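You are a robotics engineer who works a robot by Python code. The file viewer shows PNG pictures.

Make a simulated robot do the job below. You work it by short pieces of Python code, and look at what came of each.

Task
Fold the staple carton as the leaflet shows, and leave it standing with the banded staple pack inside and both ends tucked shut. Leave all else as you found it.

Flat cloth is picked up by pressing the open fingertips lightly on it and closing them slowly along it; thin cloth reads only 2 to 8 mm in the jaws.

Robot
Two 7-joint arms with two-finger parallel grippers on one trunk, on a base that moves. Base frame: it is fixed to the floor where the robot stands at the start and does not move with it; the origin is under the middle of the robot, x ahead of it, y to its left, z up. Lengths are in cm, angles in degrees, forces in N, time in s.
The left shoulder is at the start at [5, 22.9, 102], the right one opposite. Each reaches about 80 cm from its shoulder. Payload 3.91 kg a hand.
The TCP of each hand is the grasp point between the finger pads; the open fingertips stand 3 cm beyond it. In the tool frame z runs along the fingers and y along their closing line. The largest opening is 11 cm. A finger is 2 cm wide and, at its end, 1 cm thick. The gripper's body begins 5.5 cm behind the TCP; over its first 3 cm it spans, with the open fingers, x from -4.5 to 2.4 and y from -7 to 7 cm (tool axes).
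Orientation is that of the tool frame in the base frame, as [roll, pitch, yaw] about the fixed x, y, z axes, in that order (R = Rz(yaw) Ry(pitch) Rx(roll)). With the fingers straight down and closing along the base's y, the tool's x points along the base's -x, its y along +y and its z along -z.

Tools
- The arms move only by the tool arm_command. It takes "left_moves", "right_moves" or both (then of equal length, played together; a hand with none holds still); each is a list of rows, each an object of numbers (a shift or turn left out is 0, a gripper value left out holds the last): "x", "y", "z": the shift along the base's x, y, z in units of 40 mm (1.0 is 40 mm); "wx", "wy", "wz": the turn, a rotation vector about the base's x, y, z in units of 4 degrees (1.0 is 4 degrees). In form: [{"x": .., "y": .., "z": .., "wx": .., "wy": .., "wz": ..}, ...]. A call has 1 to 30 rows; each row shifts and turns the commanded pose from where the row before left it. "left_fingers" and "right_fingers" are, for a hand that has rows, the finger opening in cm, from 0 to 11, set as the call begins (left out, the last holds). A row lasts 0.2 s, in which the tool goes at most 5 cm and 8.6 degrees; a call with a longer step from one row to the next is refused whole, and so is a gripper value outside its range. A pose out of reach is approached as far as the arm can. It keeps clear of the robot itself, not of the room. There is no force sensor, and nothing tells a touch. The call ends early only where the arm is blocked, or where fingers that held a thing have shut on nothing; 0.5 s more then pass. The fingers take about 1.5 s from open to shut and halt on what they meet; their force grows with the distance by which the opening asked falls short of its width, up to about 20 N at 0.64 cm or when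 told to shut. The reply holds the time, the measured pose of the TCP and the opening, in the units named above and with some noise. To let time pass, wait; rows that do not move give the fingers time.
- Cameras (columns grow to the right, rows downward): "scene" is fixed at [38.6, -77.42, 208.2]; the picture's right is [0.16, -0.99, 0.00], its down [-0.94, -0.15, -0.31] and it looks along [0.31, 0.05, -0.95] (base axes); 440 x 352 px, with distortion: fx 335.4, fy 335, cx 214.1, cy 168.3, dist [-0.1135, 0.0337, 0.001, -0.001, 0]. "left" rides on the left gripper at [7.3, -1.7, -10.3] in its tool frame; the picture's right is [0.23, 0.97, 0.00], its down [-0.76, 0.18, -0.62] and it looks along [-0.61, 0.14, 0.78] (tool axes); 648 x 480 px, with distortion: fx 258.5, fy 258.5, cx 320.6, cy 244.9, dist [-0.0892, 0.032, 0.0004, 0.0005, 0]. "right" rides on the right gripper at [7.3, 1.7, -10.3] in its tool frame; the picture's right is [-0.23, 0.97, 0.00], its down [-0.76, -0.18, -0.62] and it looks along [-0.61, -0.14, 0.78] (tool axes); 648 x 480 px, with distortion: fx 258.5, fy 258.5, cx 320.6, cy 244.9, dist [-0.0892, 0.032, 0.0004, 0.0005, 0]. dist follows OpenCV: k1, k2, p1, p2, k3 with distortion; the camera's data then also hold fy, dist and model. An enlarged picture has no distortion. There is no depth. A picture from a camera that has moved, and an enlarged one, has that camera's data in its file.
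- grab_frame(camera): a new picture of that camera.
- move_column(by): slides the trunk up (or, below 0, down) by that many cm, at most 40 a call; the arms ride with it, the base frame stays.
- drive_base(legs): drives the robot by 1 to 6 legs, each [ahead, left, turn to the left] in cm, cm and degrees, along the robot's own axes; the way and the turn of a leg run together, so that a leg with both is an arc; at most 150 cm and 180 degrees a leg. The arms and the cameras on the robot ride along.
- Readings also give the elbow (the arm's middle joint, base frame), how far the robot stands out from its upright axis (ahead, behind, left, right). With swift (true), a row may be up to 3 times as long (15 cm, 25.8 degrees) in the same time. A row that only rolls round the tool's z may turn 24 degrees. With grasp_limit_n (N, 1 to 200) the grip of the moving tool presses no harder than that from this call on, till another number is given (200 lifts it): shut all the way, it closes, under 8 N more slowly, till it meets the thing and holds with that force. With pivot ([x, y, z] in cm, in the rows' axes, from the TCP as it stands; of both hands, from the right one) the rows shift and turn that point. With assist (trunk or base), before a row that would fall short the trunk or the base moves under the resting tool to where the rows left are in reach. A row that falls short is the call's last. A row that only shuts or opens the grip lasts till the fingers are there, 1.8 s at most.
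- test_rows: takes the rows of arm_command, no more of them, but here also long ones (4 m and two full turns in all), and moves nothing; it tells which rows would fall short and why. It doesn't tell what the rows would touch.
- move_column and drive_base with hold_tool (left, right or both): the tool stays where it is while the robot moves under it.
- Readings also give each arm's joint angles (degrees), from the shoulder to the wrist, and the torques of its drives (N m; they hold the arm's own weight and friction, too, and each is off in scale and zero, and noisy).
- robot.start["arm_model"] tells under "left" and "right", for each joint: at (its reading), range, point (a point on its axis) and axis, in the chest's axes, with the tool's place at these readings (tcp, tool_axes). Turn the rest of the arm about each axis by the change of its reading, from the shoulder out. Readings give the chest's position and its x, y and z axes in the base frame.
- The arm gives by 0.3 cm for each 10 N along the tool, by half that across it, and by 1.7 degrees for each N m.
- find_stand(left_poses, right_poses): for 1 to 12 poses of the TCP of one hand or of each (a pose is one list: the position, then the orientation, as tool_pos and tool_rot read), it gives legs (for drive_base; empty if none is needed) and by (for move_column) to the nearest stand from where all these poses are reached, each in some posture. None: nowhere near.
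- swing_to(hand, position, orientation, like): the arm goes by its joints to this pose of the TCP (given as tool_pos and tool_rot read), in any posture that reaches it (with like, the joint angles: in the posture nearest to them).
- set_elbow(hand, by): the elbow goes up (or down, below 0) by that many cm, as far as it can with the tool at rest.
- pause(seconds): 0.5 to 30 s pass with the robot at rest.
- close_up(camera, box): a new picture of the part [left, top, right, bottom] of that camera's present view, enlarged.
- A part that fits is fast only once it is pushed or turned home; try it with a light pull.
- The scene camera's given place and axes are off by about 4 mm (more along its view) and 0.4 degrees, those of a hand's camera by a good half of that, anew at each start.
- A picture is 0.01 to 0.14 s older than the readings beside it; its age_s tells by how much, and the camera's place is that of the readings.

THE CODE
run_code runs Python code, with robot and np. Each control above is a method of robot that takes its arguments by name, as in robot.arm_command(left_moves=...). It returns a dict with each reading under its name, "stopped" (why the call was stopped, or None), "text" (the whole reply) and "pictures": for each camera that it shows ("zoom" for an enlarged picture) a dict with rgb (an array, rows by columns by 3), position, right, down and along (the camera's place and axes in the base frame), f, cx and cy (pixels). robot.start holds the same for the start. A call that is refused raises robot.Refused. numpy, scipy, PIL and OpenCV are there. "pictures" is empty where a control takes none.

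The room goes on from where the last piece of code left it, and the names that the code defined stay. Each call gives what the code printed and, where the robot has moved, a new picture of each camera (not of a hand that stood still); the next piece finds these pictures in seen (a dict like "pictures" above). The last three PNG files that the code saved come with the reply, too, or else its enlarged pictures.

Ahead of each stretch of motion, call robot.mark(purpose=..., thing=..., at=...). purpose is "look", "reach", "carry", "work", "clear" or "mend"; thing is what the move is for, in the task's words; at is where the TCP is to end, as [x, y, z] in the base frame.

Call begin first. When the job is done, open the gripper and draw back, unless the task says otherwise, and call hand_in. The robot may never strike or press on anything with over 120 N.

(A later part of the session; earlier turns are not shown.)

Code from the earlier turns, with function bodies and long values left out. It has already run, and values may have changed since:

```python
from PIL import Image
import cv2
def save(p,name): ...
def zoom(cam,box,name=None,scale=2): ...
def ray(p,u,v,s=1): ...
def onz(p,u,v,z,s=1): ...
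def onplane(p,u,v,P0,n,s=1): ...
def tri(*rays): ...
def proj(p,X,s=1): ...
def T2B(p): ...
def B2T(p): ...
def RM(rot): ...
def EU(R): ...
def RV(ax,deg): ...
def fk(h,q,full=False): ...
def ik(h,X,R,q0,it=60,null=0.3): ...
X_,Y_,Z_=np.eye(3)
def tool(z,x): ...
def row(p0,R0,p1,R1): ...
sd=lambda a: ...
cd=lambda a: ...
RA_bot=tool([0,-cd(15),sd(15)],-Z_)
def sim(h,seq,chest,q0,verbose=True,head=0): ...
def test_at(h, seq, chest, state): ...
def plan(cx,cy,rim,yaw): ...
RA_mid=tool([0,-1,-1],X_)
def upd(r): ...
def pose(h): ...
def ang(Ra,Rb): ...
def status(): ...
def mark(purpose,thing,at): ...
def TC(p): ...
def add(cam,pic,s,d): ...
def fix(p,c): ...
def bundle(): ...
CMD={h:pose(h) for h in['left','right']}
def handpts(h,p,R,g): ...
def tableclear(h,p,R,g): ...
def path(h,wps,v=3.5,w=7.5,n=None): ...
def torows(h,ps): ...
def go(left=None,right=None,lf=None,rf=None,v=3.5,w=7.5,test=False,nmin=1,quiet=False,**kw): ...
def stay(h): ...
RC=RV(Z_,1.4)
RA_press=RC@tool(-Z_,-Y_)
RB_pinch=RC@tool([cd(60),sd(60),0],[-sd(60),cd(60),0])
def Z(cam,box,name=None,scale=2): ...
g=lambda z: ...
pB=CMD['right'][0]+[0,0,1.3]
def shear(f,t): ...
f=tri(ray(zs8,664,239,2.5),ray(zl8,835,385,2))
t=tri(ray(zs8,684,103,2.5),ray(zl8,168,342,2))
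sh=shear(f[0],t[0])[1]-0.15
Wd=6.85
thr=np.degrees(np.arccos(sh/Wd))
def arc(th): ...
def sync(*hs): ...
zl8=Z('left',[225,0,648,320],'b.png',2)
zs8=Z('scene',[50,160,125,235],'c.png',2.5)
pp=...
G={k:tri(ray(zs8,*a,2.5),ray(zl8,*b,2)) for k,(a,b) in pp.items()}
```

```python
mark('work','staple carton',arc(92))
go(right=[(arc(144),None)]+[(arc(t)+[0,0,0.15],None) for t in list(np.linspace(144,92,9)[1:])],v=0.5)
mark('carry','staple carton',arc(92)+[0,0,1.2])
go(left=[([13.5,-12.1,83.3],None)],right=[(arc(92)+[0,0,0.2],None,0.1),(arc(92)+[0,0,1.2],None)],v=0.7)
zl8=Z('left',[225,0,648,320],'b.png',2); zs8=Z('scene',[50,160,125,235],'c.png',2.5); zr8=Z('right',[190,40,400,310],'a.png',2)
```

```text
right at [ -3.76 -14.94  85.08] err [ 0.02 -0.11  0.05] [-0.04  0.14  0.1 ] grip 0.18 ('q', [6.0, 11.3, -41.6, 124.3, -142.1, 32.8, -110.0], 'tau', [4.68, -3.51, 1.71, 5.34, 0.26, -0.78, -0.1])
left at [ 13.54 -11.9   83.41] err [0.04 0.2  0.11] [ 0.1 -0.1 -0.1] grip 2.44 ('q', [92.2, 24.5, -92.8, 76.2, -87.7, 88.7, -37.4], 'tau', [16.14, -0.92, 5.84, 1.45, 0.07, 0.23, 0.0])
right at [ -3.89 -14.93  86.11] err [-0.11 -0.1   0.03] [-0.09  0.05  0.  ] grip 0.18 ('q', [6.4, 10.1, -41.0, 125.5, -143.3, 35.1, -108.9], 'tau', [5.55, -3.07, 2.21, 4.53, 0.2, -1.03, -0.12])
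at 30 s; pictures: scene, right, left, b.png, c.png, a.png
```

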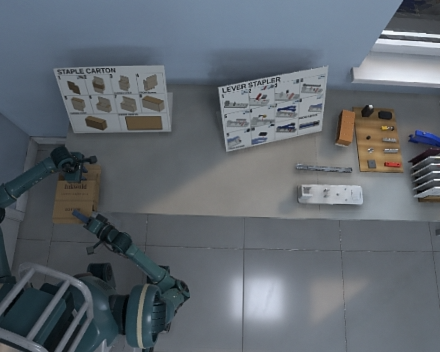

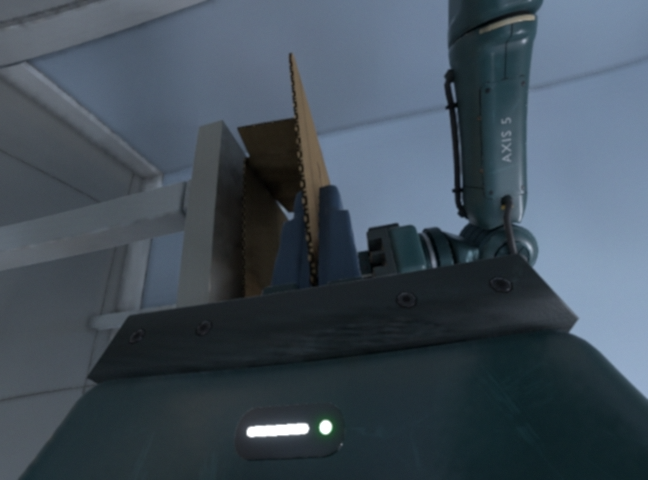

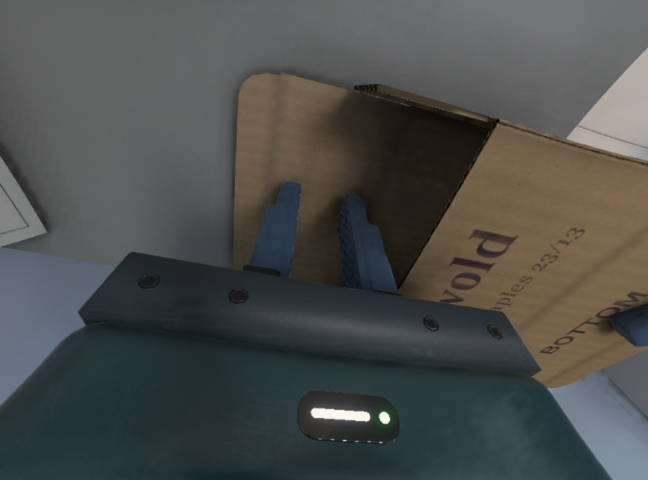

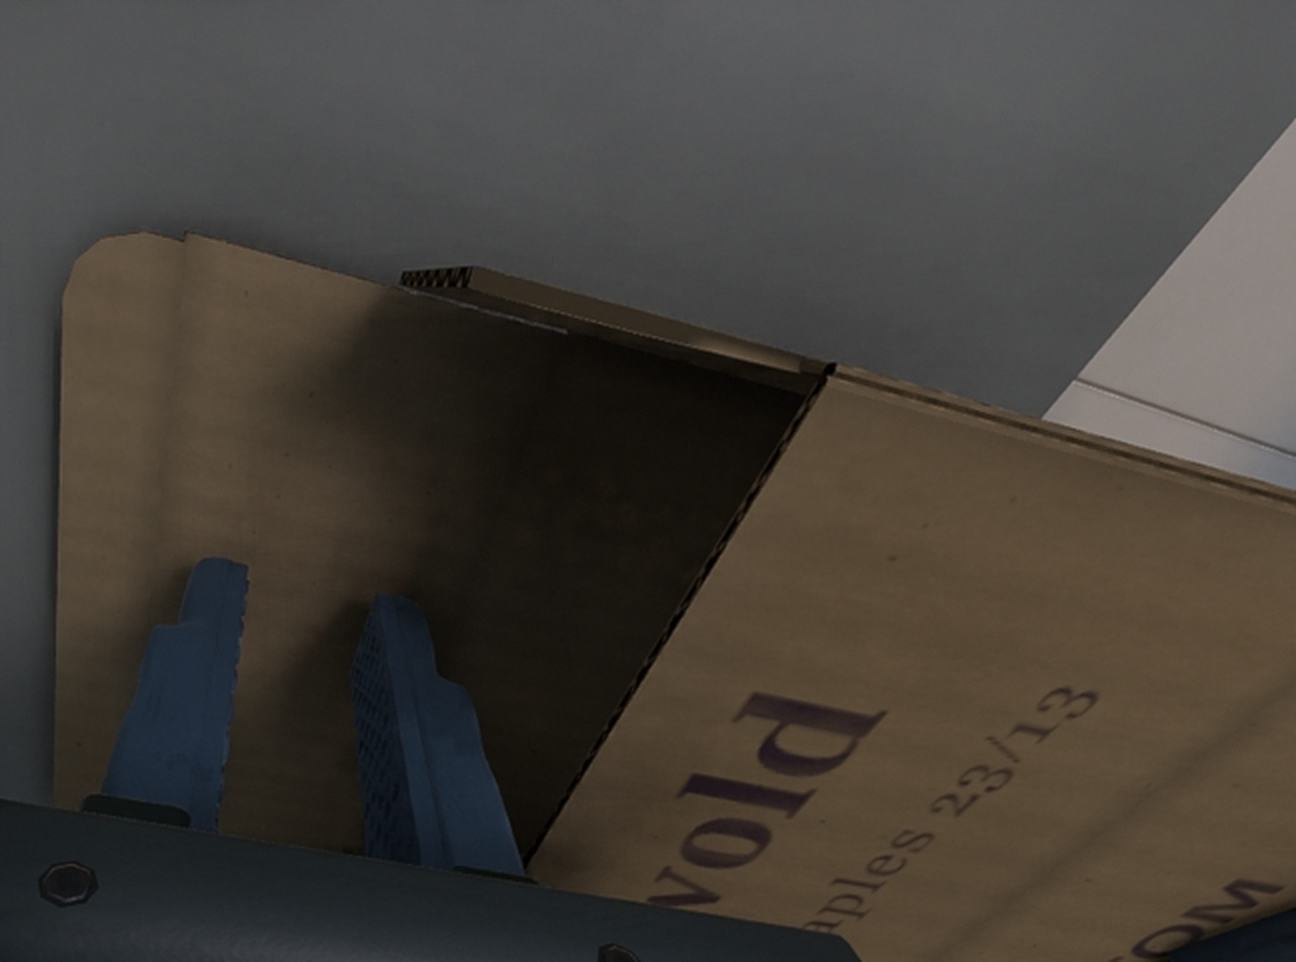

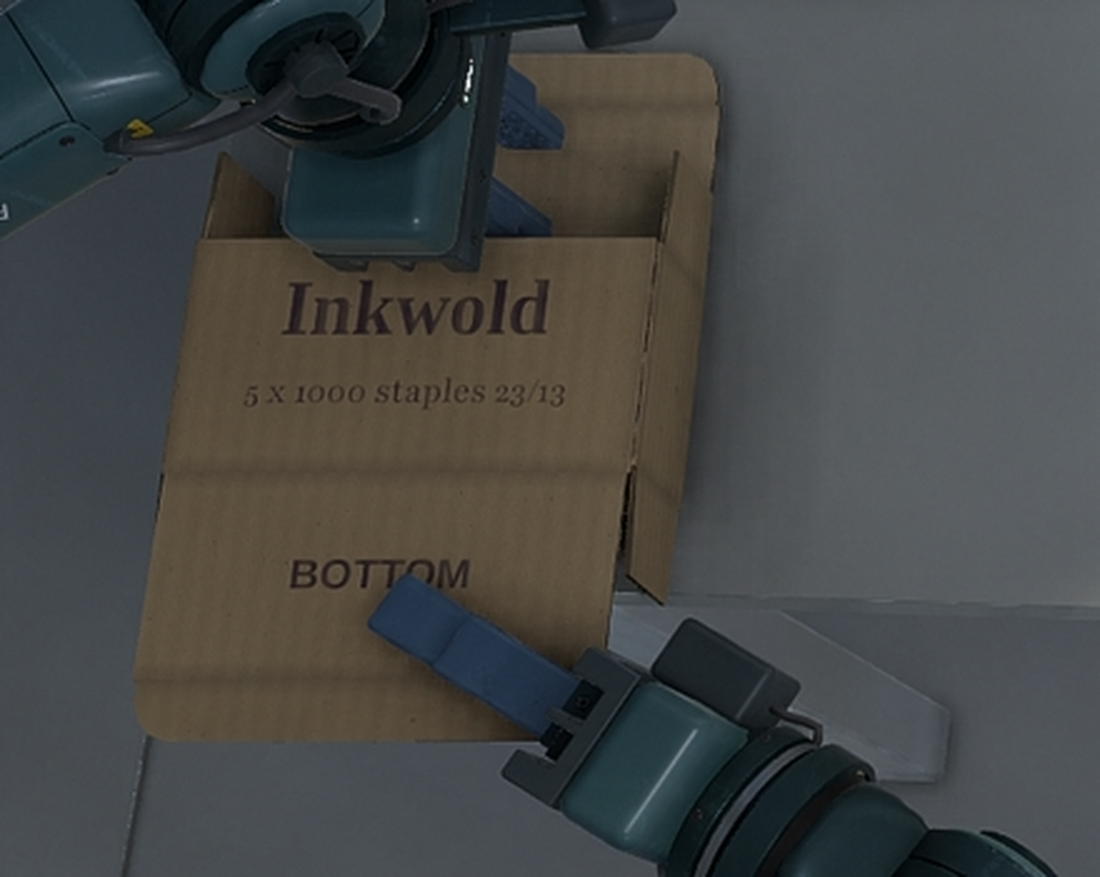

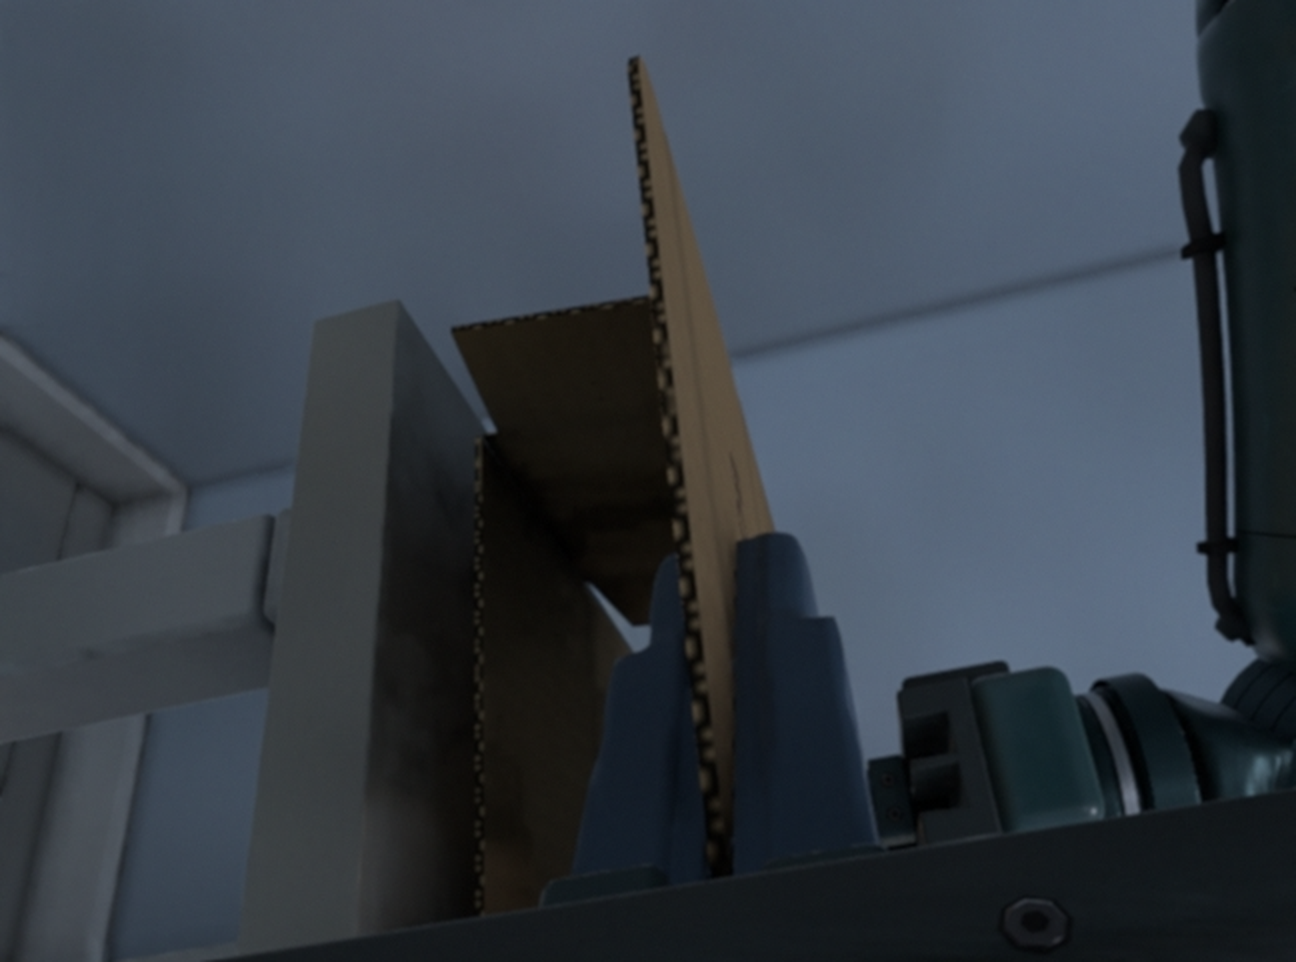

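```python
f=tri(ray(zs8,654,238,2.5),ray(zl8,830,378,2)); t=tri(ray(zs8,720,103,2.5),ray(zl8,187,232,2)); print(f,t,shear(f[0],t[0]))
zf=f[0][2]
c={k:onz(zs8,*q,zf,2.5) for k,q in [('TL',(199,239)),('TR',(654,238)),('BL',(162,473)),('BR',(628,472)),('tL',(134,679)),('tR',(604,679)),('end',(350,741))]}; print(c)
hinge=(c['BL']+c['BR'])/2-[0,0,0.08]
yw=np.degrees(np.arctan2(*((c['BR']+c['TR']-c['BL']-c['TL'])[:2]*[1,-1]))); print(hinge,yw)
# work frame K: origin mid lid hinge, x = from tuck wall to hinge wall, y = left, z = out of the open end
RK=RV(Z_,yw)@RV(Y_,-90)
pr,Rr=pose('right'); KinB=(Rr.T@(hinge-pr),Rr.T@RK); print(KinB)
Lc,Wc,Hc,LID,TK,DF=15.4,6.8,7.8,6.8,1.95,3.4
def quad(a,b,c,n=9,m=7):
    a,b,c=map(lambda q:np.array(q,float),(a,b,c))
    return np.array([a+(b-a)*i+(c-a)*j for i in np.linspace(0,1,n) for j in np.linspace(0,1,m)])
def carton(lid=0,tuck=0,dl=0,dr=0,other=True,parts=None):
    h=Lc/2;D={}
    D['hingewall']=quad([0,-h,0],[0,h,0],[0,-h,-Hc],17,9);D['tuckwall']=D['hingewall']+[-Wc,0,0]
    D['sideL']=quad([0,h,0],[-Wc,h,0],[0,h,-Hc],9,9);D['sideR']=D['sideL']-[0,Lc,0]
    e=np.array([-sd(lid),0,cd(lid)])*LID;e2=np.array([-sd(lid+tuck),0,cd(lid+tuck)])*TK
    D['lid']=quad([0,-h,0],[0,h,0],e+[0,-h,0],17,15);D['tuck']=quad(e+[0,-h,0],e+[0,h,0],e+e2+[0,-h,0],17,6)
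    D['dustL']=quad([-.3,h,0],[-Wc+.5,h,0],[-.3,h-DF*sd(dl),DF*cd(dl)]);D['dustR']=quad([-.3,-h,0],[-Wc+.5,-h,0],[-.3,-h+DF*sd(dr),DF*cd(dr)])
    if other: D['other']=np.r_[quad([-Wc,-h,-Hc],[-Wc,h,-Hc],[-Wc,-h,-Hc-LID-TK],17,9),quad([0,h,-Hc],[-Wc,h,-Hc],[0,h,-Hc-DF]),quad([0,-h,-Hc],[-Wc,-h,-Hc],[0,-h,-Hc-DF])]
    return D if parts is None else {k:D[k] for k in parts}
def boxes(h,g):
    sg=-1 if h=='left' else 1;B={}
    for s,n in[(1,'+'),(-1,'-')]:
        for nm,t,z0,z1 in[('tip',1,0.4,3),('fing',1.5,-4.2,0.4),('carr',2.2,-5.5,-4.2)]:
            y=sorted([s*g/2,s*(g/2+t)]);B[nm+n]=([-1,y[0],z0],[1,y[1],z1])
    B['body']=([-2.4,-7,-11],[2.4,7,-5.5]);B['box']=([-4.6,-3,-11.5],[-2.4,3,-7]);B['wrist']=([-4.3,-4.3,-23.5],[4.3,4.3,-11])
    B['cam']=([6,1.7*sg-1.6,-13.3],[9.8,1.7*sg+1.6,-9.3]);B['camarm']=([3,-2,-14.5],[8,2,-11.5])
    return B
def dist(h,p,R,g,D,skip=()):
    best=(99,'','')
    for k,W in D.items():
        Lp=(W-p)@R
        for n,(lo,hi) in boxes(h,g).items():
            if n in skip: continue
            q=np.maximum(np.array(lo)-Lp,Lp-np.array(hi));d=(np.linalg.norm(np.maximum(q,0),axis=1)+np.minimum(q.max(1),0)).min()
            if d<best[0]: best=(round(float(d),2),n,k)
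    return best
def handcloud(h,p,R,g): return {h+n:p+np.array([[x,y,z] for x in np.linspace(lo[0],hi[0],4) for y in np.linspace(lo[1],hi[1],5) for z in np.linspace(lo[2],hi[2],4)])@R.T for n,(lo,hi) in boxes(h,g).items()}
def place(D,p,R): return {k:p+W@R.T for k,W in D.items()}
sync('left','right')
K0=np.array([8,-23,98.]); RBh=KinB[1].T; pBh=K0-RBh@KinB[0]; print(pBh)
pAg=K0+[-Wc/2,Lc/2+5.5,-4.2-10.2*np.tan(np.radians(15))]
Lw=[([13.5,-10.5,92],RV(Z_,20)@RA_press),([10,-1,95],RA_mid),(pAg,RA_bot)]
Rw=[(CMD['right'][0]+[0,0,0.3],None,0.015),([-1,-21,95],RV(Y_,25)@RB_pinch),(pBh,RBh)]
n=max(len(path('left',Lw)),len(path('right',Rw)))
for (a,Ra),(b,Rb) in zip(path('left',Lw,n=n),path('right',Rw,n=n)):
    D=place(carton(),b+Rb@KinB[0],Rb@KinB[1]); zmin=min(W[W[:,0]>-0.5][:,2].min() for W in D.values() if (W[:,0]>-0.5).any())
    print(a,b,dist('left',a,Ra,2.5,D),dist('left',a,Ra,10,D),dist('left',a,Ra,10,handcloud('right',b,Rb,0.2)),round(zmin,1))
go(left=Lw,right=Rw,test=True)
```

```text
(array([ 10.19, -18.94,  86.19]), [0.04, 0.04]) (array([ 17.  , -17.94,  79.4 ]), [0.15, 0.15]) [ 6.83  0.83 -6.79]
{'TL': array([ 9.72, -3.81, 86.19]), 'TR': array([ 10.2 , -18.98,  86.19]), 'BL': array([ 1.77, -4.03, 86.19]), 'BR': array([  2.25, -19.25,  86.19]), 'tL': array([-4.98, -4.35, 86.19]), 'tR': array([ -4.53, -19.45,  86.19]), 'end': array([ -6.75, -11.62,  86.19])}
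[  2.01 -11.64  86.11] 1.8205549086986816
(array([-3.61,  0.01,  5.71]), array([[-0.  ,  0.5 ,  0.86],
       [ 1.  ,  0.  , -0.  ],
       [-0.  ,  0.86, -0.5 ]]))
[  8.  -26.1 104. ]
[ 13.53 -11.39  86.55] [ -3.89 -14.93  86.14] (0.93, 'fing+', 'hingewall') (-0.0, 'fing+', 'hingewall') (8.64, 'fing+', 'righttip+') 79.3
[ 13.51 -10.87  89.7 ] [ -3.89 -14.93  86.18] (1.4, 'tip+', 'hingewall') (0.51, 'tip+', 'hingewall') (8.87, 'fing+', 'righttip+') 79.4
[ 13.41 -10.27  92.07] [ -3.89 -14.93  86.21] (3.1, 'tip+', 'hingewall') (2.94, 'tip+', 'hingewall') (9.29, 'tip+', 'righttip+') 79.4
[13.1  -9.4  92.35] [ -3.89 -14.93  86.24] (3.35, 'tip+', 'hingewall') (3.49, 'tip+', 'hingewall') (9.21, 'tip+', 'righttip+') 79.4
[12.78 -8.54 92.62] [ -3.89 -14.93  86.28] (3.65, 'tip+', 'hingewall') (4.08, 'tip+', 'hingewall') (9.28, 'tip+', 'righttip+') 79.5
[12.46 -7.68 92.89] [ -3.89 -14.93  86.31] (3.93, 'tip+', 'hingewall') (3.44, 'tip-', 'other') (9.51, 'tip+', 'righttip+') 79.5
[12.14 -6.81 93.16] [ -3.89 -14.93  86.34] (3.69, 'tip-', 'other') (2.77, 'tip-', 'other') (9.88, 'tip+', 'righttip+') 79.5
[11.82 -5.95 93.44] [ -3.89 -14.93  86.38] (3.54, 'tip-', 'other') (2.52, 'tip-', 'other') (10.39, 'tip+', 'righttip+') 79.6
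[11.51 -5.09 93.71] [ -3.89 -14.93  86.41] (3.55, 'tip-', 'other') (2.68, 'tip-', 'other') (11.02, 'tip+', 'righttip+') 79.6
[11.19 -4.22 93.98] [ -3.36 -16.05  88.  ] (3.5, 'tip-', 'other') (3.43, 'tip-', 'other') (10.86, 'tip+', 'righttip+') 79.4
[10.87 -3.36 94.26] [ -2.81 -17.2   89.63] (4.07, 'tip-', 'hingewall') (4.88, 'tip-', 'other') (11.08, 'tip+', 'righttip+') 79.2
[10.55 -2.49 94.53] [ -2.26 -18.36  91.26] (4.83, 'tip+', 'sideL') (6.45, 'tip+', 'hingewall') (11.7, 'tip+', 'righttip+') 79.1
[10.23 -1.63 94.8 ] [ -1.71 -19.51  92.89] (5.54, 'tip+', 'hingewall') (6.36, 'tip+', 'sideL') (12.69, 'tip+', 'righttip+') 79.1
[ 9.9  -1.17 94.93] [ -1.16 -20.66  94.52] (6.14, 'tip+', 'hingewall') (6.45, 'tip+', 'sideL') (13.62, 'tip+', 'righttip+') 79.2
[ 9.52 -1.78 94.65] [ -0.54 -21.26  95.46] (5.83, 'tip+', 'sideL') (6.2, 'tip+', 'hingewall') (13.3, 'tip+', 'righttip+') 78.7
[ 9.14 -2.4  94.37] [  0.12 -21.64  96.12] (5.46, 'tip+', 'sideL') (6.0, 'tip+', 'sideL') (12.87, 'tip+', 'righttip+') 78.1
[ 8.76 -3.02 94.1 ] [  0.78 -22.01  96.78] (5.07, 'tip+', 'sideL') (5.69, 'tip+', 'hingewall') (12.49, 'tip+', 'righttip+') 77.5
[ 8.38 -3.63 93.82] [  1.43 -22.38  97.43] (4.63, 'tip+', 'hingewall') (5.37, 'tip+', 'hingewall') (12.18, 'tip+', 'righttip+') 77.1
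[ 8.01 -4.25 93.55] [  2.09 -22.75  98.09] (4.24, 'tip+', 'sideL') (4.98, 'tip+', 'hingewall') (11.95, 'tip+', 'righttip+') 76.8
[ 7.63 -4.87 93.27] [  2.75 -23.12  98.75] (3.9, 'tip+', 'sideL') (4.59, 'tip+', 'hingewall') (11.82, 'tip+', 'righttip+') 76.7
[ 7.25 -5.48 93.  ] [  3.41 -23.5   99.4 ] (3.6, 'tip+', 'hingewall') (4.22, 'tip+', 'hingewall') (11.78, 'tip+', 'righttip+') 76.8
[ 6.87 -6.1  92.72] [  4.06 -23.87 100.06] (3.39, 'tip+', 'sideL') (3.91, 'tip+', 'hingewall') (11.87, 'tip+', 'righttip+') 76.9
[ 6.49 -6.72 92.44] [  4.72 -24.24 100.72] (3.19, 'tip+', 'hingewall') (3.61, 'tip+', 'hingewall') (12.07, 'tip+', 'righttip+') 77.3
[ 6.11 -7.33 92.17] [  5.38 -24.61 101.37] (3.04, 'tip+', 'sideL') (3.4, 'tip+', 'hingewall') (12.38, 'tip+', 'righttip+') 77.8
[ 5.74 -7.95 91.89] [  6.03 -24.99 102.03] (2.88, 'tip+', 'sideL') (3.17, 'tip+', 'hingewall') (12.8, 'tip+', 'righttip+') 78.5
[ 5.36 -8.57 91.62] [  6.69 -25.36 102.69] (2.7, 'tip+', 'sideL') (2.99, 'tip+', 'hingewall') (13.3, 'tip+', 'righttip+') 79.3
[ 4.98 -9.18 91.34] [  7.35 -25.73 103.35] (2.54, 'tip+', 'sideL') (2.88, 'tip+', 'hingewall') (13.88, 'tip+', 'righttip+') 80.3
[ 4.6  -9.8  91.07] [  8.  -26.1 104. ] (2.36, 'tip+', 'sideL') (2.85, 'tip+', 'hingewall') (14.56, 'tip+', 'righttip+') 81.4
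left 28 rows; table clearance [ 5.8  8.9 11.2 11.3 11.4 11.6 11.8 11.9 12.1 12.4 12.7 12.9 13.3 13.4 13.1 12.8 12.6 12.5 12.1 10.9  9.1  7.4  5.8  4.3  3.1  2.4  1.8  0.5]
right 28 rows; table clearance [ 2.8  2.8  2.8  2.9  2.9  2.9  2.9  2.9  2.9  4.   5.3  6.9  8.5 10.1 11.2 12.  12.9 13.8 14.8 15.8 16.9 17.9 19.1 20.2 21.4 22.4 23.1 23.8]
every row is in reach
at 30 s; pictures: scene
```

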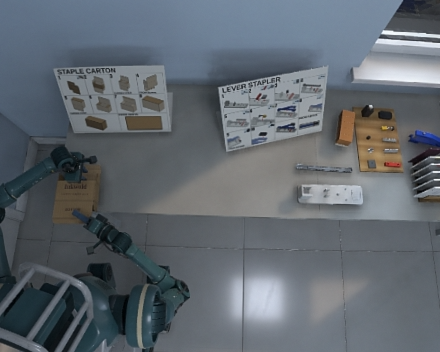

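```python
K0=np.array([8,-23,100.]); pBh=K0-RBh@KinB[0]
pAg=K0+[-Wc/2,Lc/2+6,-3.9]
mark('clear','staple carton',[13.5,-10.8,92])
go(left=[([13.5,-10.8,92],RV(Z_,15)@RA_press)])
Lw=[([10,0,96],RA_mid),(pAg,RA_bot)]
Rw=[(CMD['right'][0]+[0,-0.5,0.3],None,0.04),([-2,-21,95],RV(Y_,18)@RB_pinch,0.6),([2,-24,102.5],RV(Y_,50)@RB_pinch),(pBh,RBh)]
n=max(len(path('left',Lw)),len(path('right',Rw)));ok=True
for (a,Ra),(b,Rb) in zip(path('left',Lw,n=n),path('right',Rw,n=n)):
    D=place(carton(),b+Rb@KinB[0],Rb@KinB[1]); zmin=min(W[W[:,0]>-0.5][:,2].min() for W in D.values() if (W[:,0]>-0.5).any())
    d=min(dist('left',a,Ra,2.5,D),dist('left',a,Ra,10,D),dist('left',a,Ra,10,handcloud('right',b,Rb,0.2)));print(d,round(zmin,1),end='; ');ok&=d[0]>1.5 and zmin>79
if go(left=Lw,right=Rw,test=True) and ok:
    mark('carry','staple carton',pBh)
    go(left=Lw,right=Rw,lf=9.5)
    zl8=Z('left',[120,0,520,300],'b.png',2); zs8=Z('scene',[55,160,135,240],'c.png',2.5); zr8=Z('right',[100,60,450,320],'a.png',2)
```

```text
left at [ 13.51 -10.79  91.99] err [ 0.01  0.01 -0.01] [-0.16 -0.15  0.1 ] grip 2.44 ('q', [100.5, 25.3, -90.4, 74.6, -81.9, 96.2, -24.1], 'tau', [15.25, -1.45, 5.51, 0.94, 0.0, 0.09, 0.05])
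(3.41, 'tip+', 'hingewall') 79.4; (3.73, 'tip+', 'hingewall') 79.4; (4.08, 'tip+', 'hingewall') 79.5; (3.43, 'tip-', 'other') 79.5; (3.16, 'tip-', 'other') 79.6; (3.35, 'tip-', 'other') 79.7; (3.82, 'tip-', 'other') 79.9; (4.24, 'tip-', 'other') 80.1; (4.97, 'tip-', 'other') 80.4; (5.61, 'tip+', 'hingewall') 80.7; (6.44, 'tip+', 'hingewall') 81.0; (6.97, 'tip+', 'hingewall') 81.3; (6.7, 'tip+', 'hingewall') 81.3; (6.38, 'tip+', 'hingewall') 80.9; (6.02, 'tip+', 'hingewall') 80.6; (5.65, 'tip+', 'sideL') 80.4; (5.32, 'tip+', 'sideL') 80.4; (5.05, 'tip+', 'hingewall') 80.6; (4.82, 'tip+', 'hingewall') 80.6; (4.54, 'tip+', 'hingewall') 80.4; (4.23, 'tip+', 'sideL') 80.4; (3.93, 'tip+', 'hingewall') 80.6; (3.67, 'tip+', 'sideL') 81.0; (3.4, 'tip+', 'sideL') 81.6; (3.13, 'tip+', 'sideL') 82.4; (2.85, 'tip-', 'sideL') 83.5; left 26 rows; table clearance [11.4 11.6 11.8 12.  12.3 12.5 12.8 13.1 13.5 13.9 14.2 14.5 14.5 14.5 14.6 14.7 14.7 13.6 12.1 10.7  9.4  8.2  7.3  6.8  6.2  5.5]
right 26 rows; table clearance [ 2.8  2.8  2.9  2.9  2.9  3.1  4.   5.   6.1  7.3  8.5  9.7 11.  12.3 13.7 15.2 16.8 18.4 19.7 20.6 21.6 22.6 23.7 24.7 25.3 25.8]
every row is in reach
left at [ 4.57 -9.46 96.11] err [-0.03 -0.16  0.01] [ 0.1  -0.18 -0.08] grip 9.5 ('q', [65.6, 60.6, -77.6, 98.1, 10.0, 57.3, 70.9], 'tau', [10.58, 1.52, 6.34, 3.16, 0.72, 0.57, 0.01])
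right at [  8.09 -26.15 105.98] err [ 0.08 -0.05 -0.02] [ 0.02 -0.3  -0.02] grip 0.18 ('q', [65.9, 11.0, -19.0, 90.3, -92.4, 98.2, -26.4], 'tau', [13.94, -0.69, 3.84, 1.42, 0.41, -0.74, -0.11])
at 37 s; pictures: scene, right, left, b.png, c.png, a.png
```

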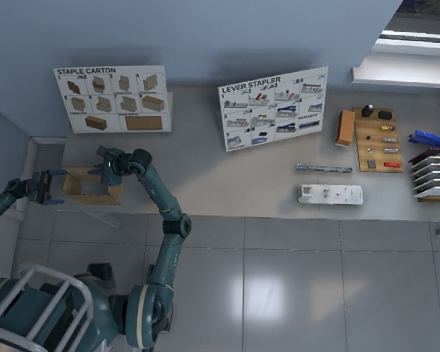

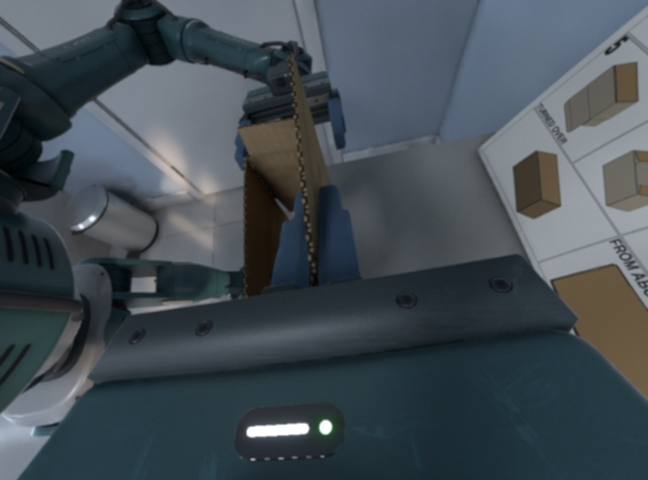

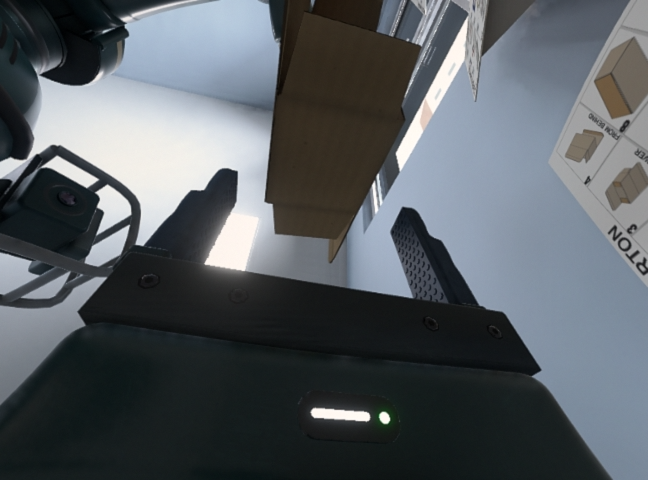

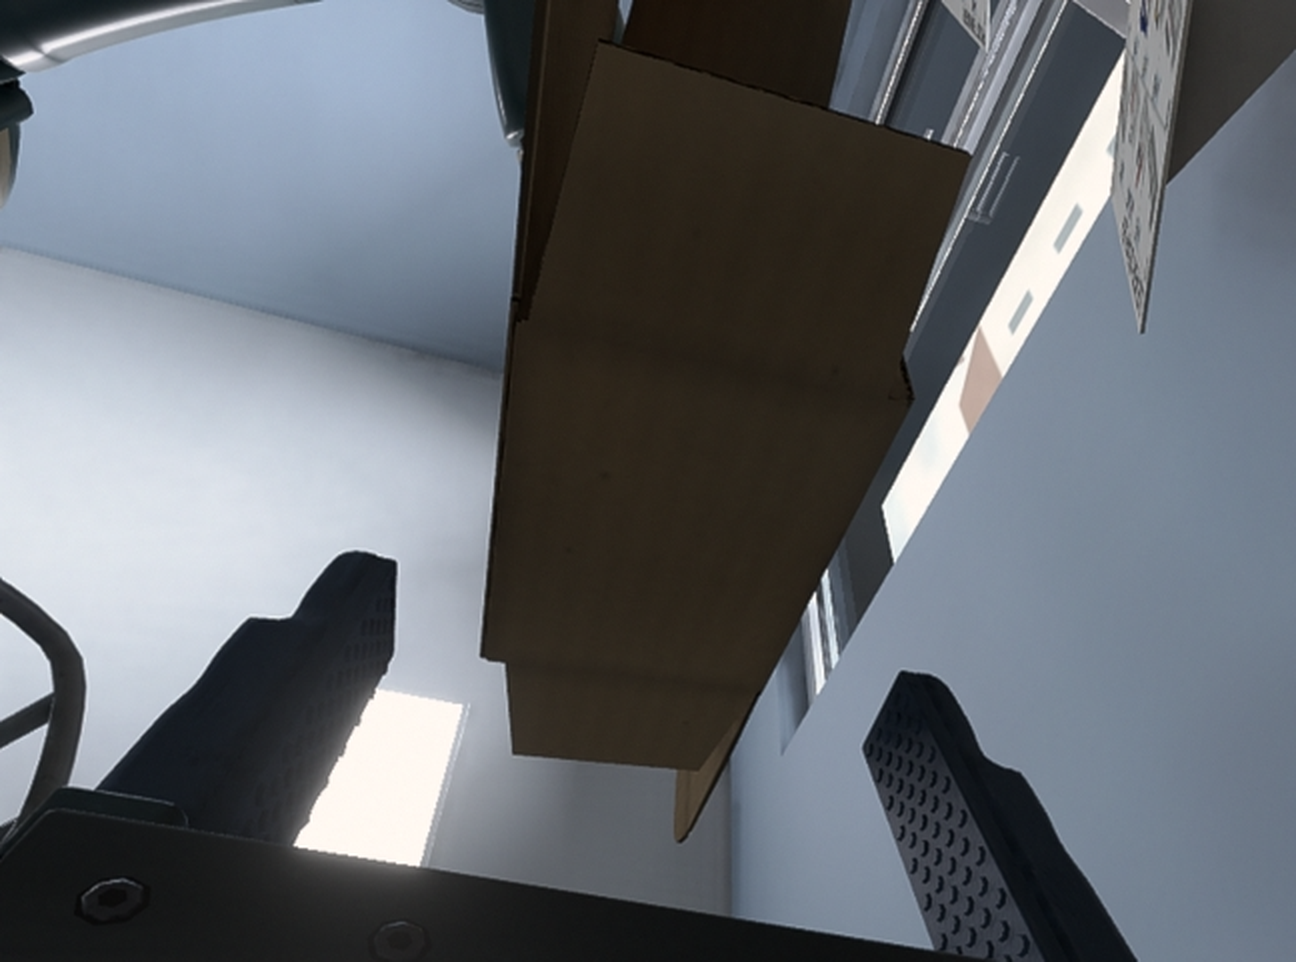

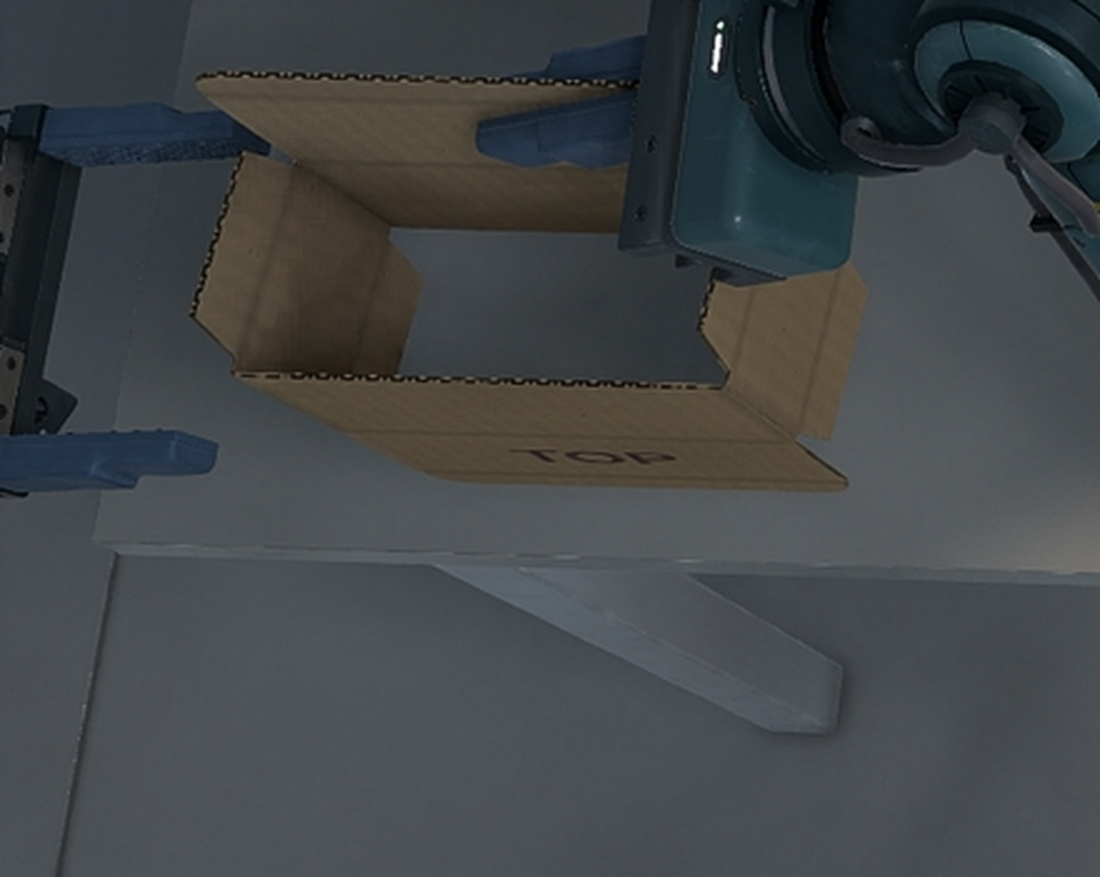

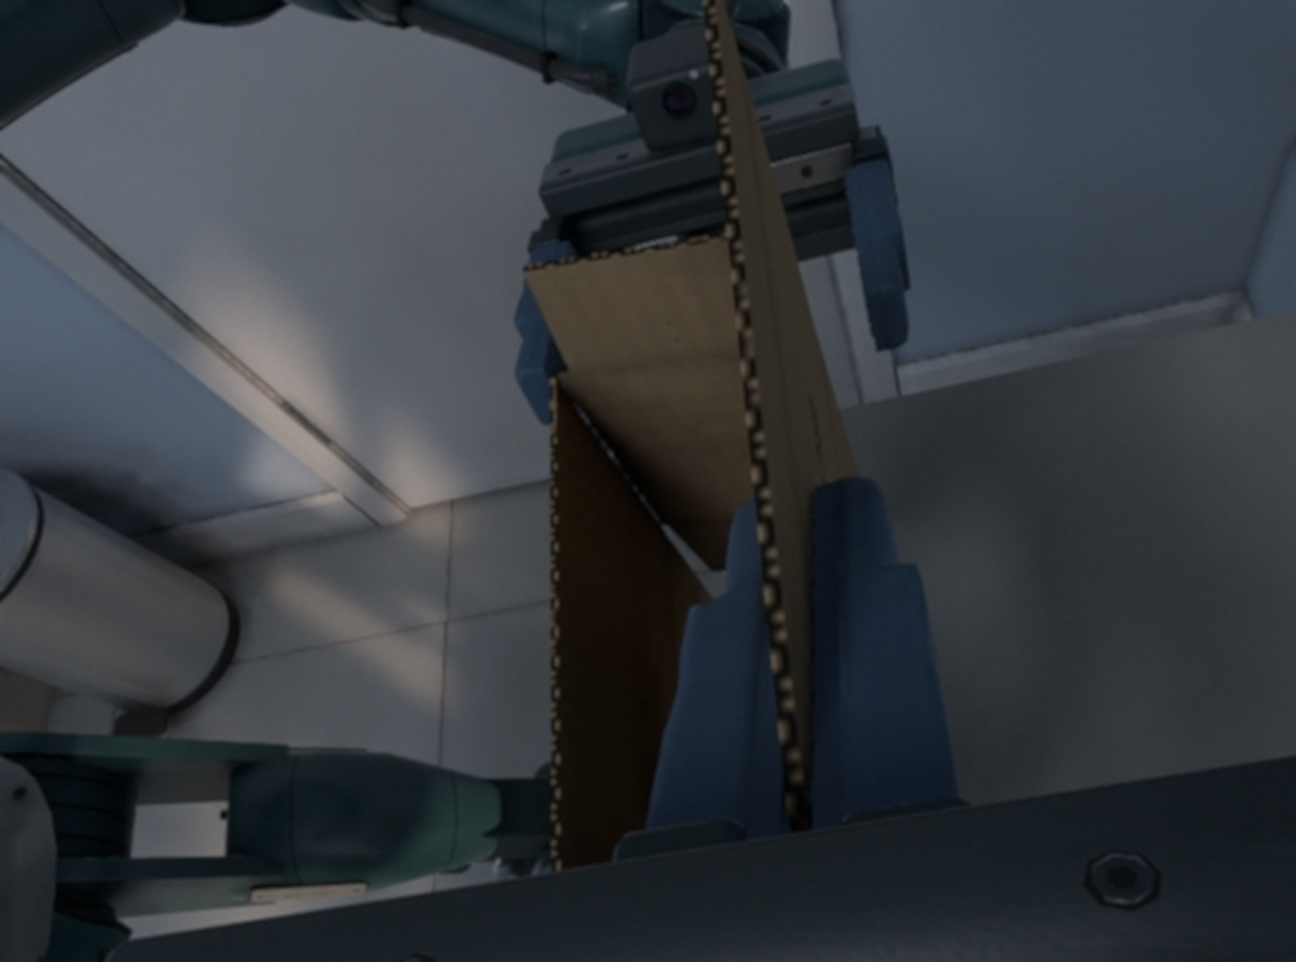

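```python
def T3(s=None,l=None,r=None):
    R=[]
    if s: R.append(ray(zs8,*s,2.5))
    if l: R.append(ray(zl8,*l,2))
    if r: R.append(ray(zr8,*r,2))
    return tri(*R)
print('near L rim',T3((233,374),(483,657),(553,375)))
print('dust near tip',T3((191,317),(513,753),(524,270)))
print('dust far tip',T3((241,152),(698,769)))
print('hinge L',T3((292,163),(757,695)))
print('top front L',T3((389,228),(908,398)))
print('top dust far tip',T3((423,276),(968,152)))
print('top back L',T3(None,(518,319),(662,524)))
for q in [(233,374),(726,387),(292,163)]: print(onz(zs8,*q,100,2.5))
for q in [(205,76),(635,86)]: print(onz(zs8,*q,108.75,2.5))
for q in [(555,385),(558,860)]: print(onz(zr8,*q,100,2))
pl,Rl=pose('left')
for q in [(50,811),(1050,950)]: print(Rl.T@(onplane(zl8,*q,pl+Rl[:,0]*2.4,Rl[:,0],2)-pl))
def overlay(z,name,s,segs,pts=()):
    im=np.array(Image.fromarray(z['rgb']).resize((int(z['rgb'].shape[1]*s),int(z['rgb'].shape[0]*s)),Image.LANCZOS))
    for a,b in segs:
        u=proj(z,[a,b],s);cv2.line(im,tuple(np.round(u[0]*16).astype(int)),tuple(np.round(u[1]*16).astype(int)),(0,255,0),1,cv2.LINE_AA,4)
    for a in pts: cv2.circle(im,tuple(np.round(proj(z,a,s)[0]).astype(int)),4,(255,0,0),1)
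    Image.fromarray(im).save(name)
```

```text
near L rim (array([  1.22, -14.51,  99.95]), [0.09, 0.12, 0.18])
dust near tip (array([  2.19, -14.57, 103.35]), [0.06, 0.08, 0.12])
dust far tip (array([  7.36, -15.36, 103.52]), [0.03, 0.03])
hinge L (array([  8.03, -15.45, 100.21]), [0.02, 0.02])
top front L (array([  8.14, -15.42,  92.28]), [0.04, 0.04])
top dust far tip (array([  7.34, -15.41,  88.9 ]), [0.08, 0.08])
top back L (array([  1.33, -14.16,  92.1 ]), [0.03, 0.03])
[  1.22 -14.63 100.  ]
[  1.26 -30.   100.  ]
[  8.1  -15.33 100.  ]
[  8.13 -16.4  108.75]
[  8.19 -29.06 108.75]
[  1.32 -14.66 100.  ]
[  1.34 -27.03 100.  ]
[ 2.4  -5.38 -5.66]
[ 2.4   3.53 -5.37]
at 37 s; pictures: none, as the robot has not moved
```

```python
sync('left')
pA=np.array([4.68,-19.75,96.15])
mark('reach','staple carton',pA)
go(left=[(pA+[0,1.2,0],None),(pA,None,0.2)],v=2.2,lf=8.2)
zl8=Z('left',[120,0,560,320],'b.png',2); zs8=Z('scene',[55,160,135,240],'c.png',2.5); zr8=Z('right',[100,60,450,320],'a.png',2)
```

```text
left at [  4.73 -19.79  96.22] err [ 0.05 -0.04  0.07] [ 0.1  -0.28  0.04] grip 8.21 ('q', [67.1, 47.9, -79.2, 101.0, 10.6, 42.2, 67.0], 'tau', [12.86, 0.46, 6.18, 3.59, 0.63, 0.48, 0.08])
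at 39 s; pictures: scene, left, b.png, c.png, a.png
```

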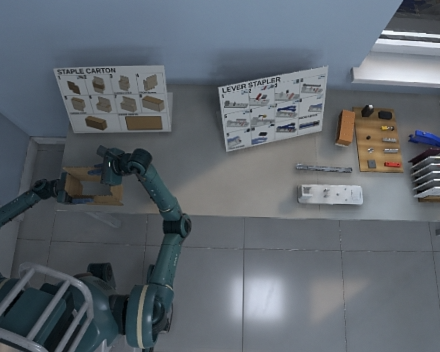

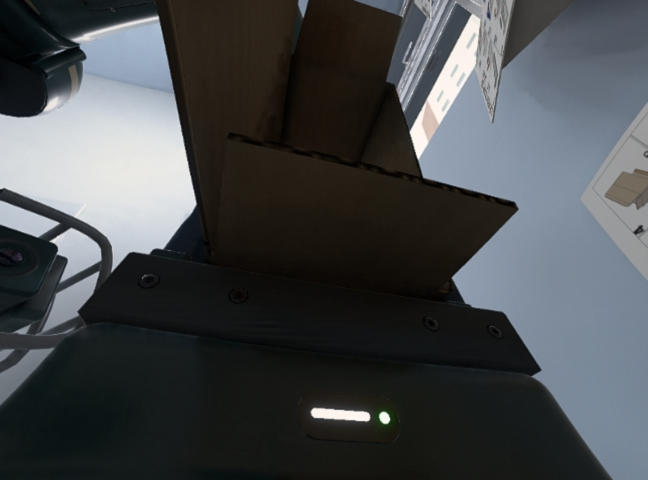

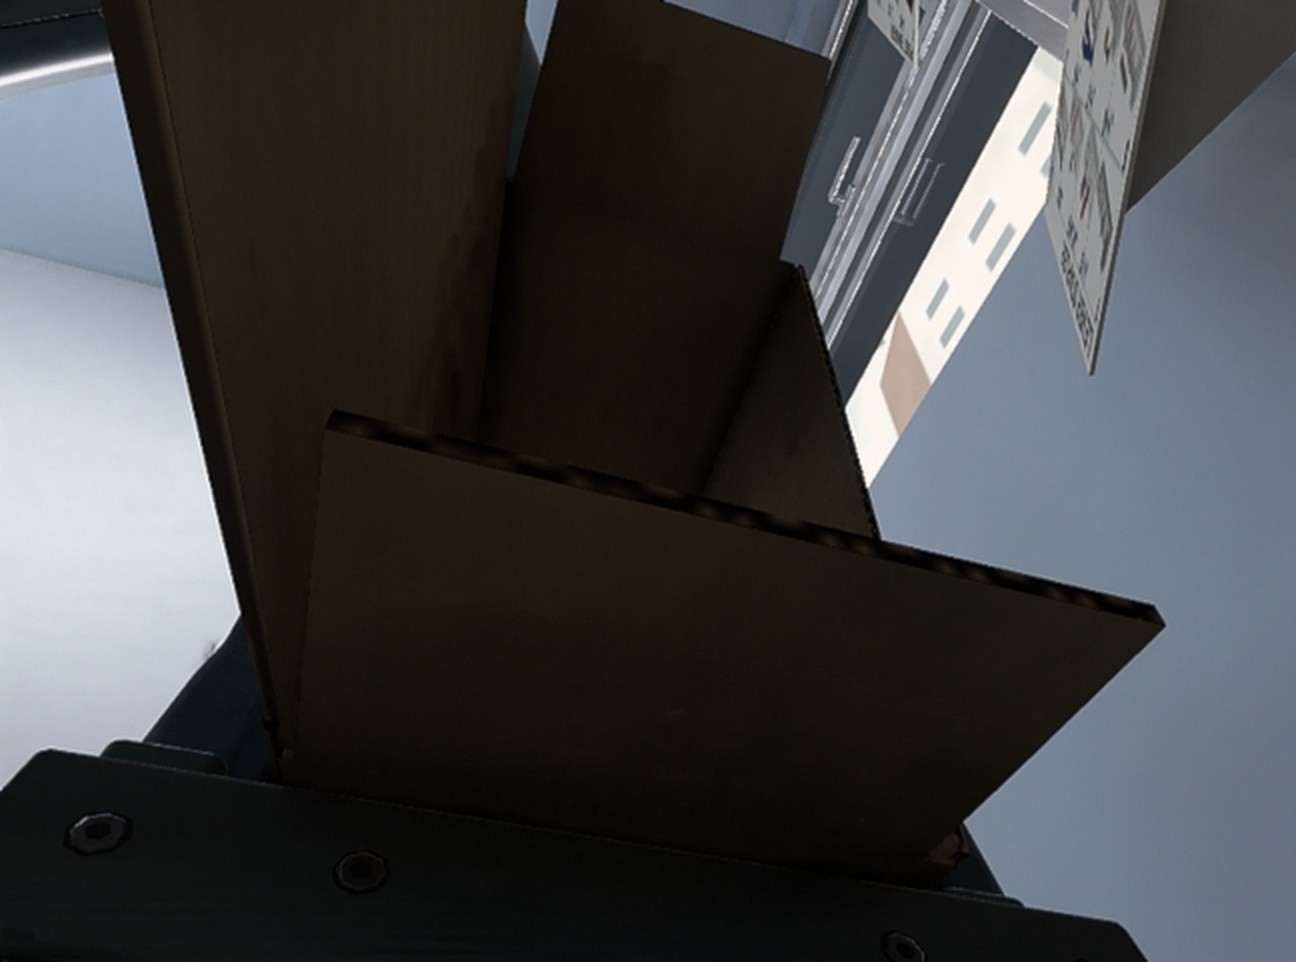

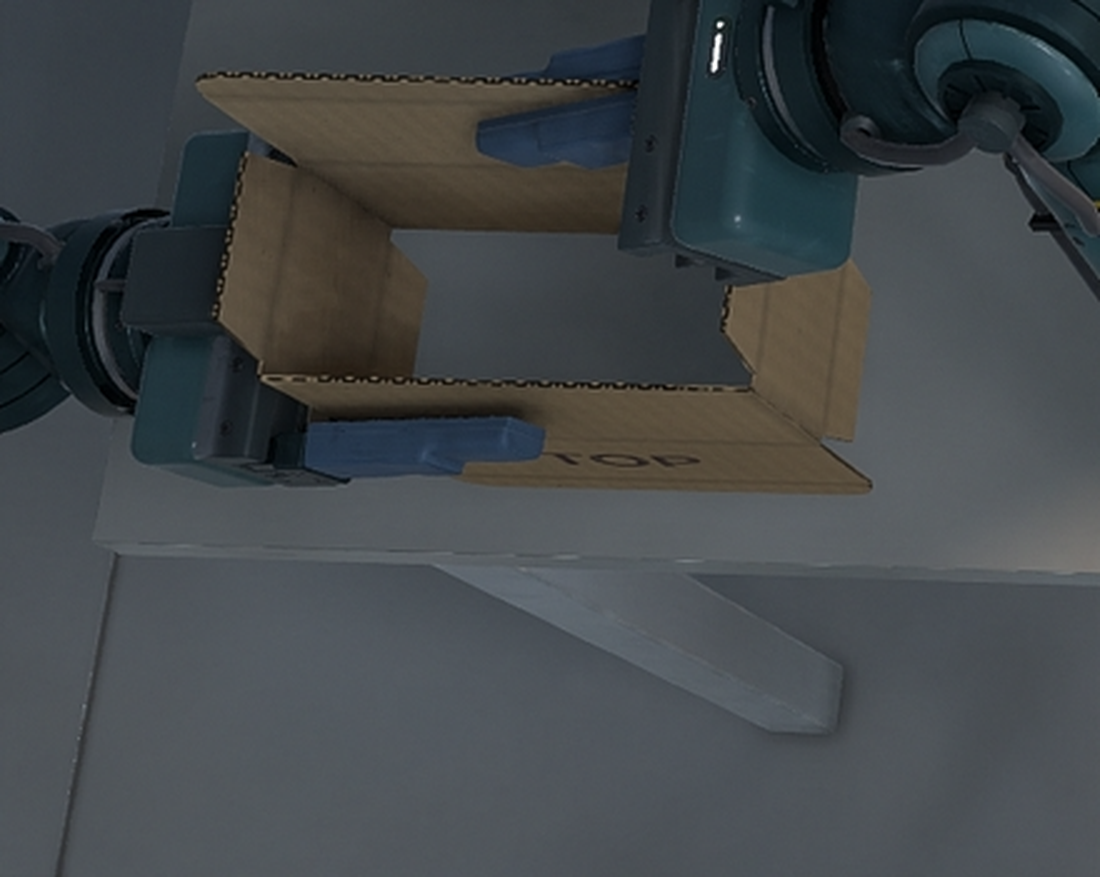

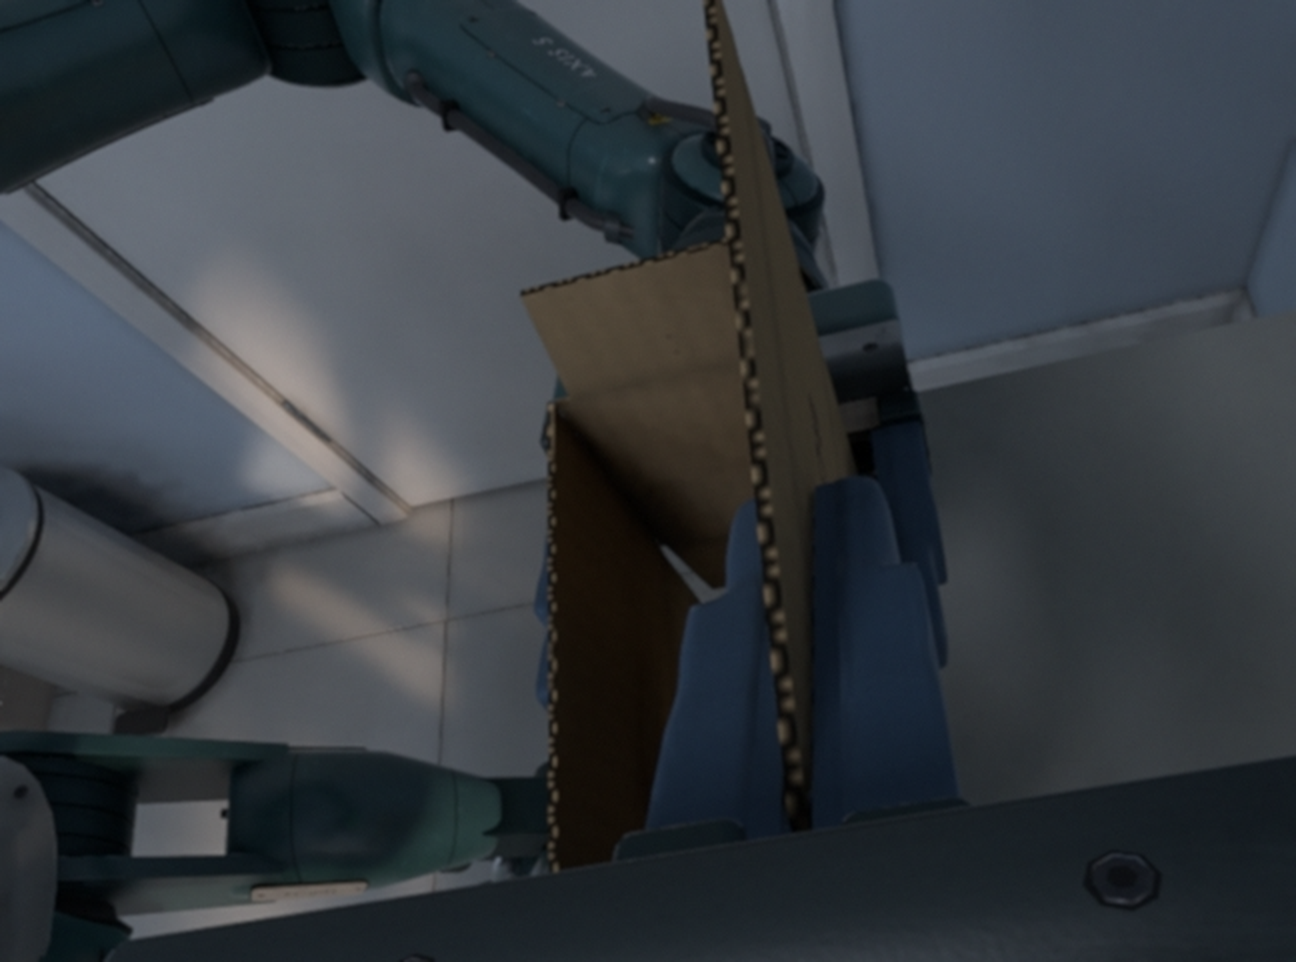

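```python
for q in [(260,377),(750,389),(294,163)]: print(onz(zs8,*q,100,2.5))
for q in [(217,320),(245,152)]: print(onz(zs8,*q,103.45,2.5))
for q in [(326,427),(1165,626)]: print(onz(zl8,*q,88.9,2))
sync('left')
go(left=stay('left'),lf=0,grasp_limit_n=13); status()
zs8=Z('scene',[55,160,135,240],'c.png',2.5)
```

```text
[  1.15 -15.48 100.  ]
[  1.22 -30.75 100.  ]
[  8.11 -15.39 100.  ]
[  2.09 -15.48 103.45]
[  7.4  -15.43 103.45]
[  1.81 -15.39  88.9 ]
[  7.14 -15.33  88.9 ]
left at [  4.7  -19.78  96.21] err [-0.03  0.   -0.01] [ 0.1  -0.36 -0.05] grip 7.21 ('q', [67.1, 48.0, -79.2, 101.0, 10.5, 42.2, 67.0], 'tau', [12.37, 1.16, 6.43, 3.75, 0.72, 0.42, 0.03])
t 39.9 stopped None chest [-40.59 -23.99 101.84] [0.   0.   0.36]
left [  4.7  -19.78  96.21] z [-0.   -0.97  0.26] x [ 0.01 -0.26 -0.97] grip 7.21 q [67.1, 48.0, -79.2, 101.0, 10.5, 42.2, 67.0] tau [12.37, 1.16, 6.43, 3.75, 0.72, 0.42, 0.03]
right [  8.09 -26.15 105.99] z [ 0.    0.86 -0.5 ] x [-0.01  0.5   0.86] grip 0.18 q [66.0, 11.0, -19.0, 90.2, -92.4, 98.2, -26.4] tau [13.75, -0.6, 3.68, 1.27, 0.58, -0.68, -0.12]
at 40 s; pictures: scene, left, c.png
```

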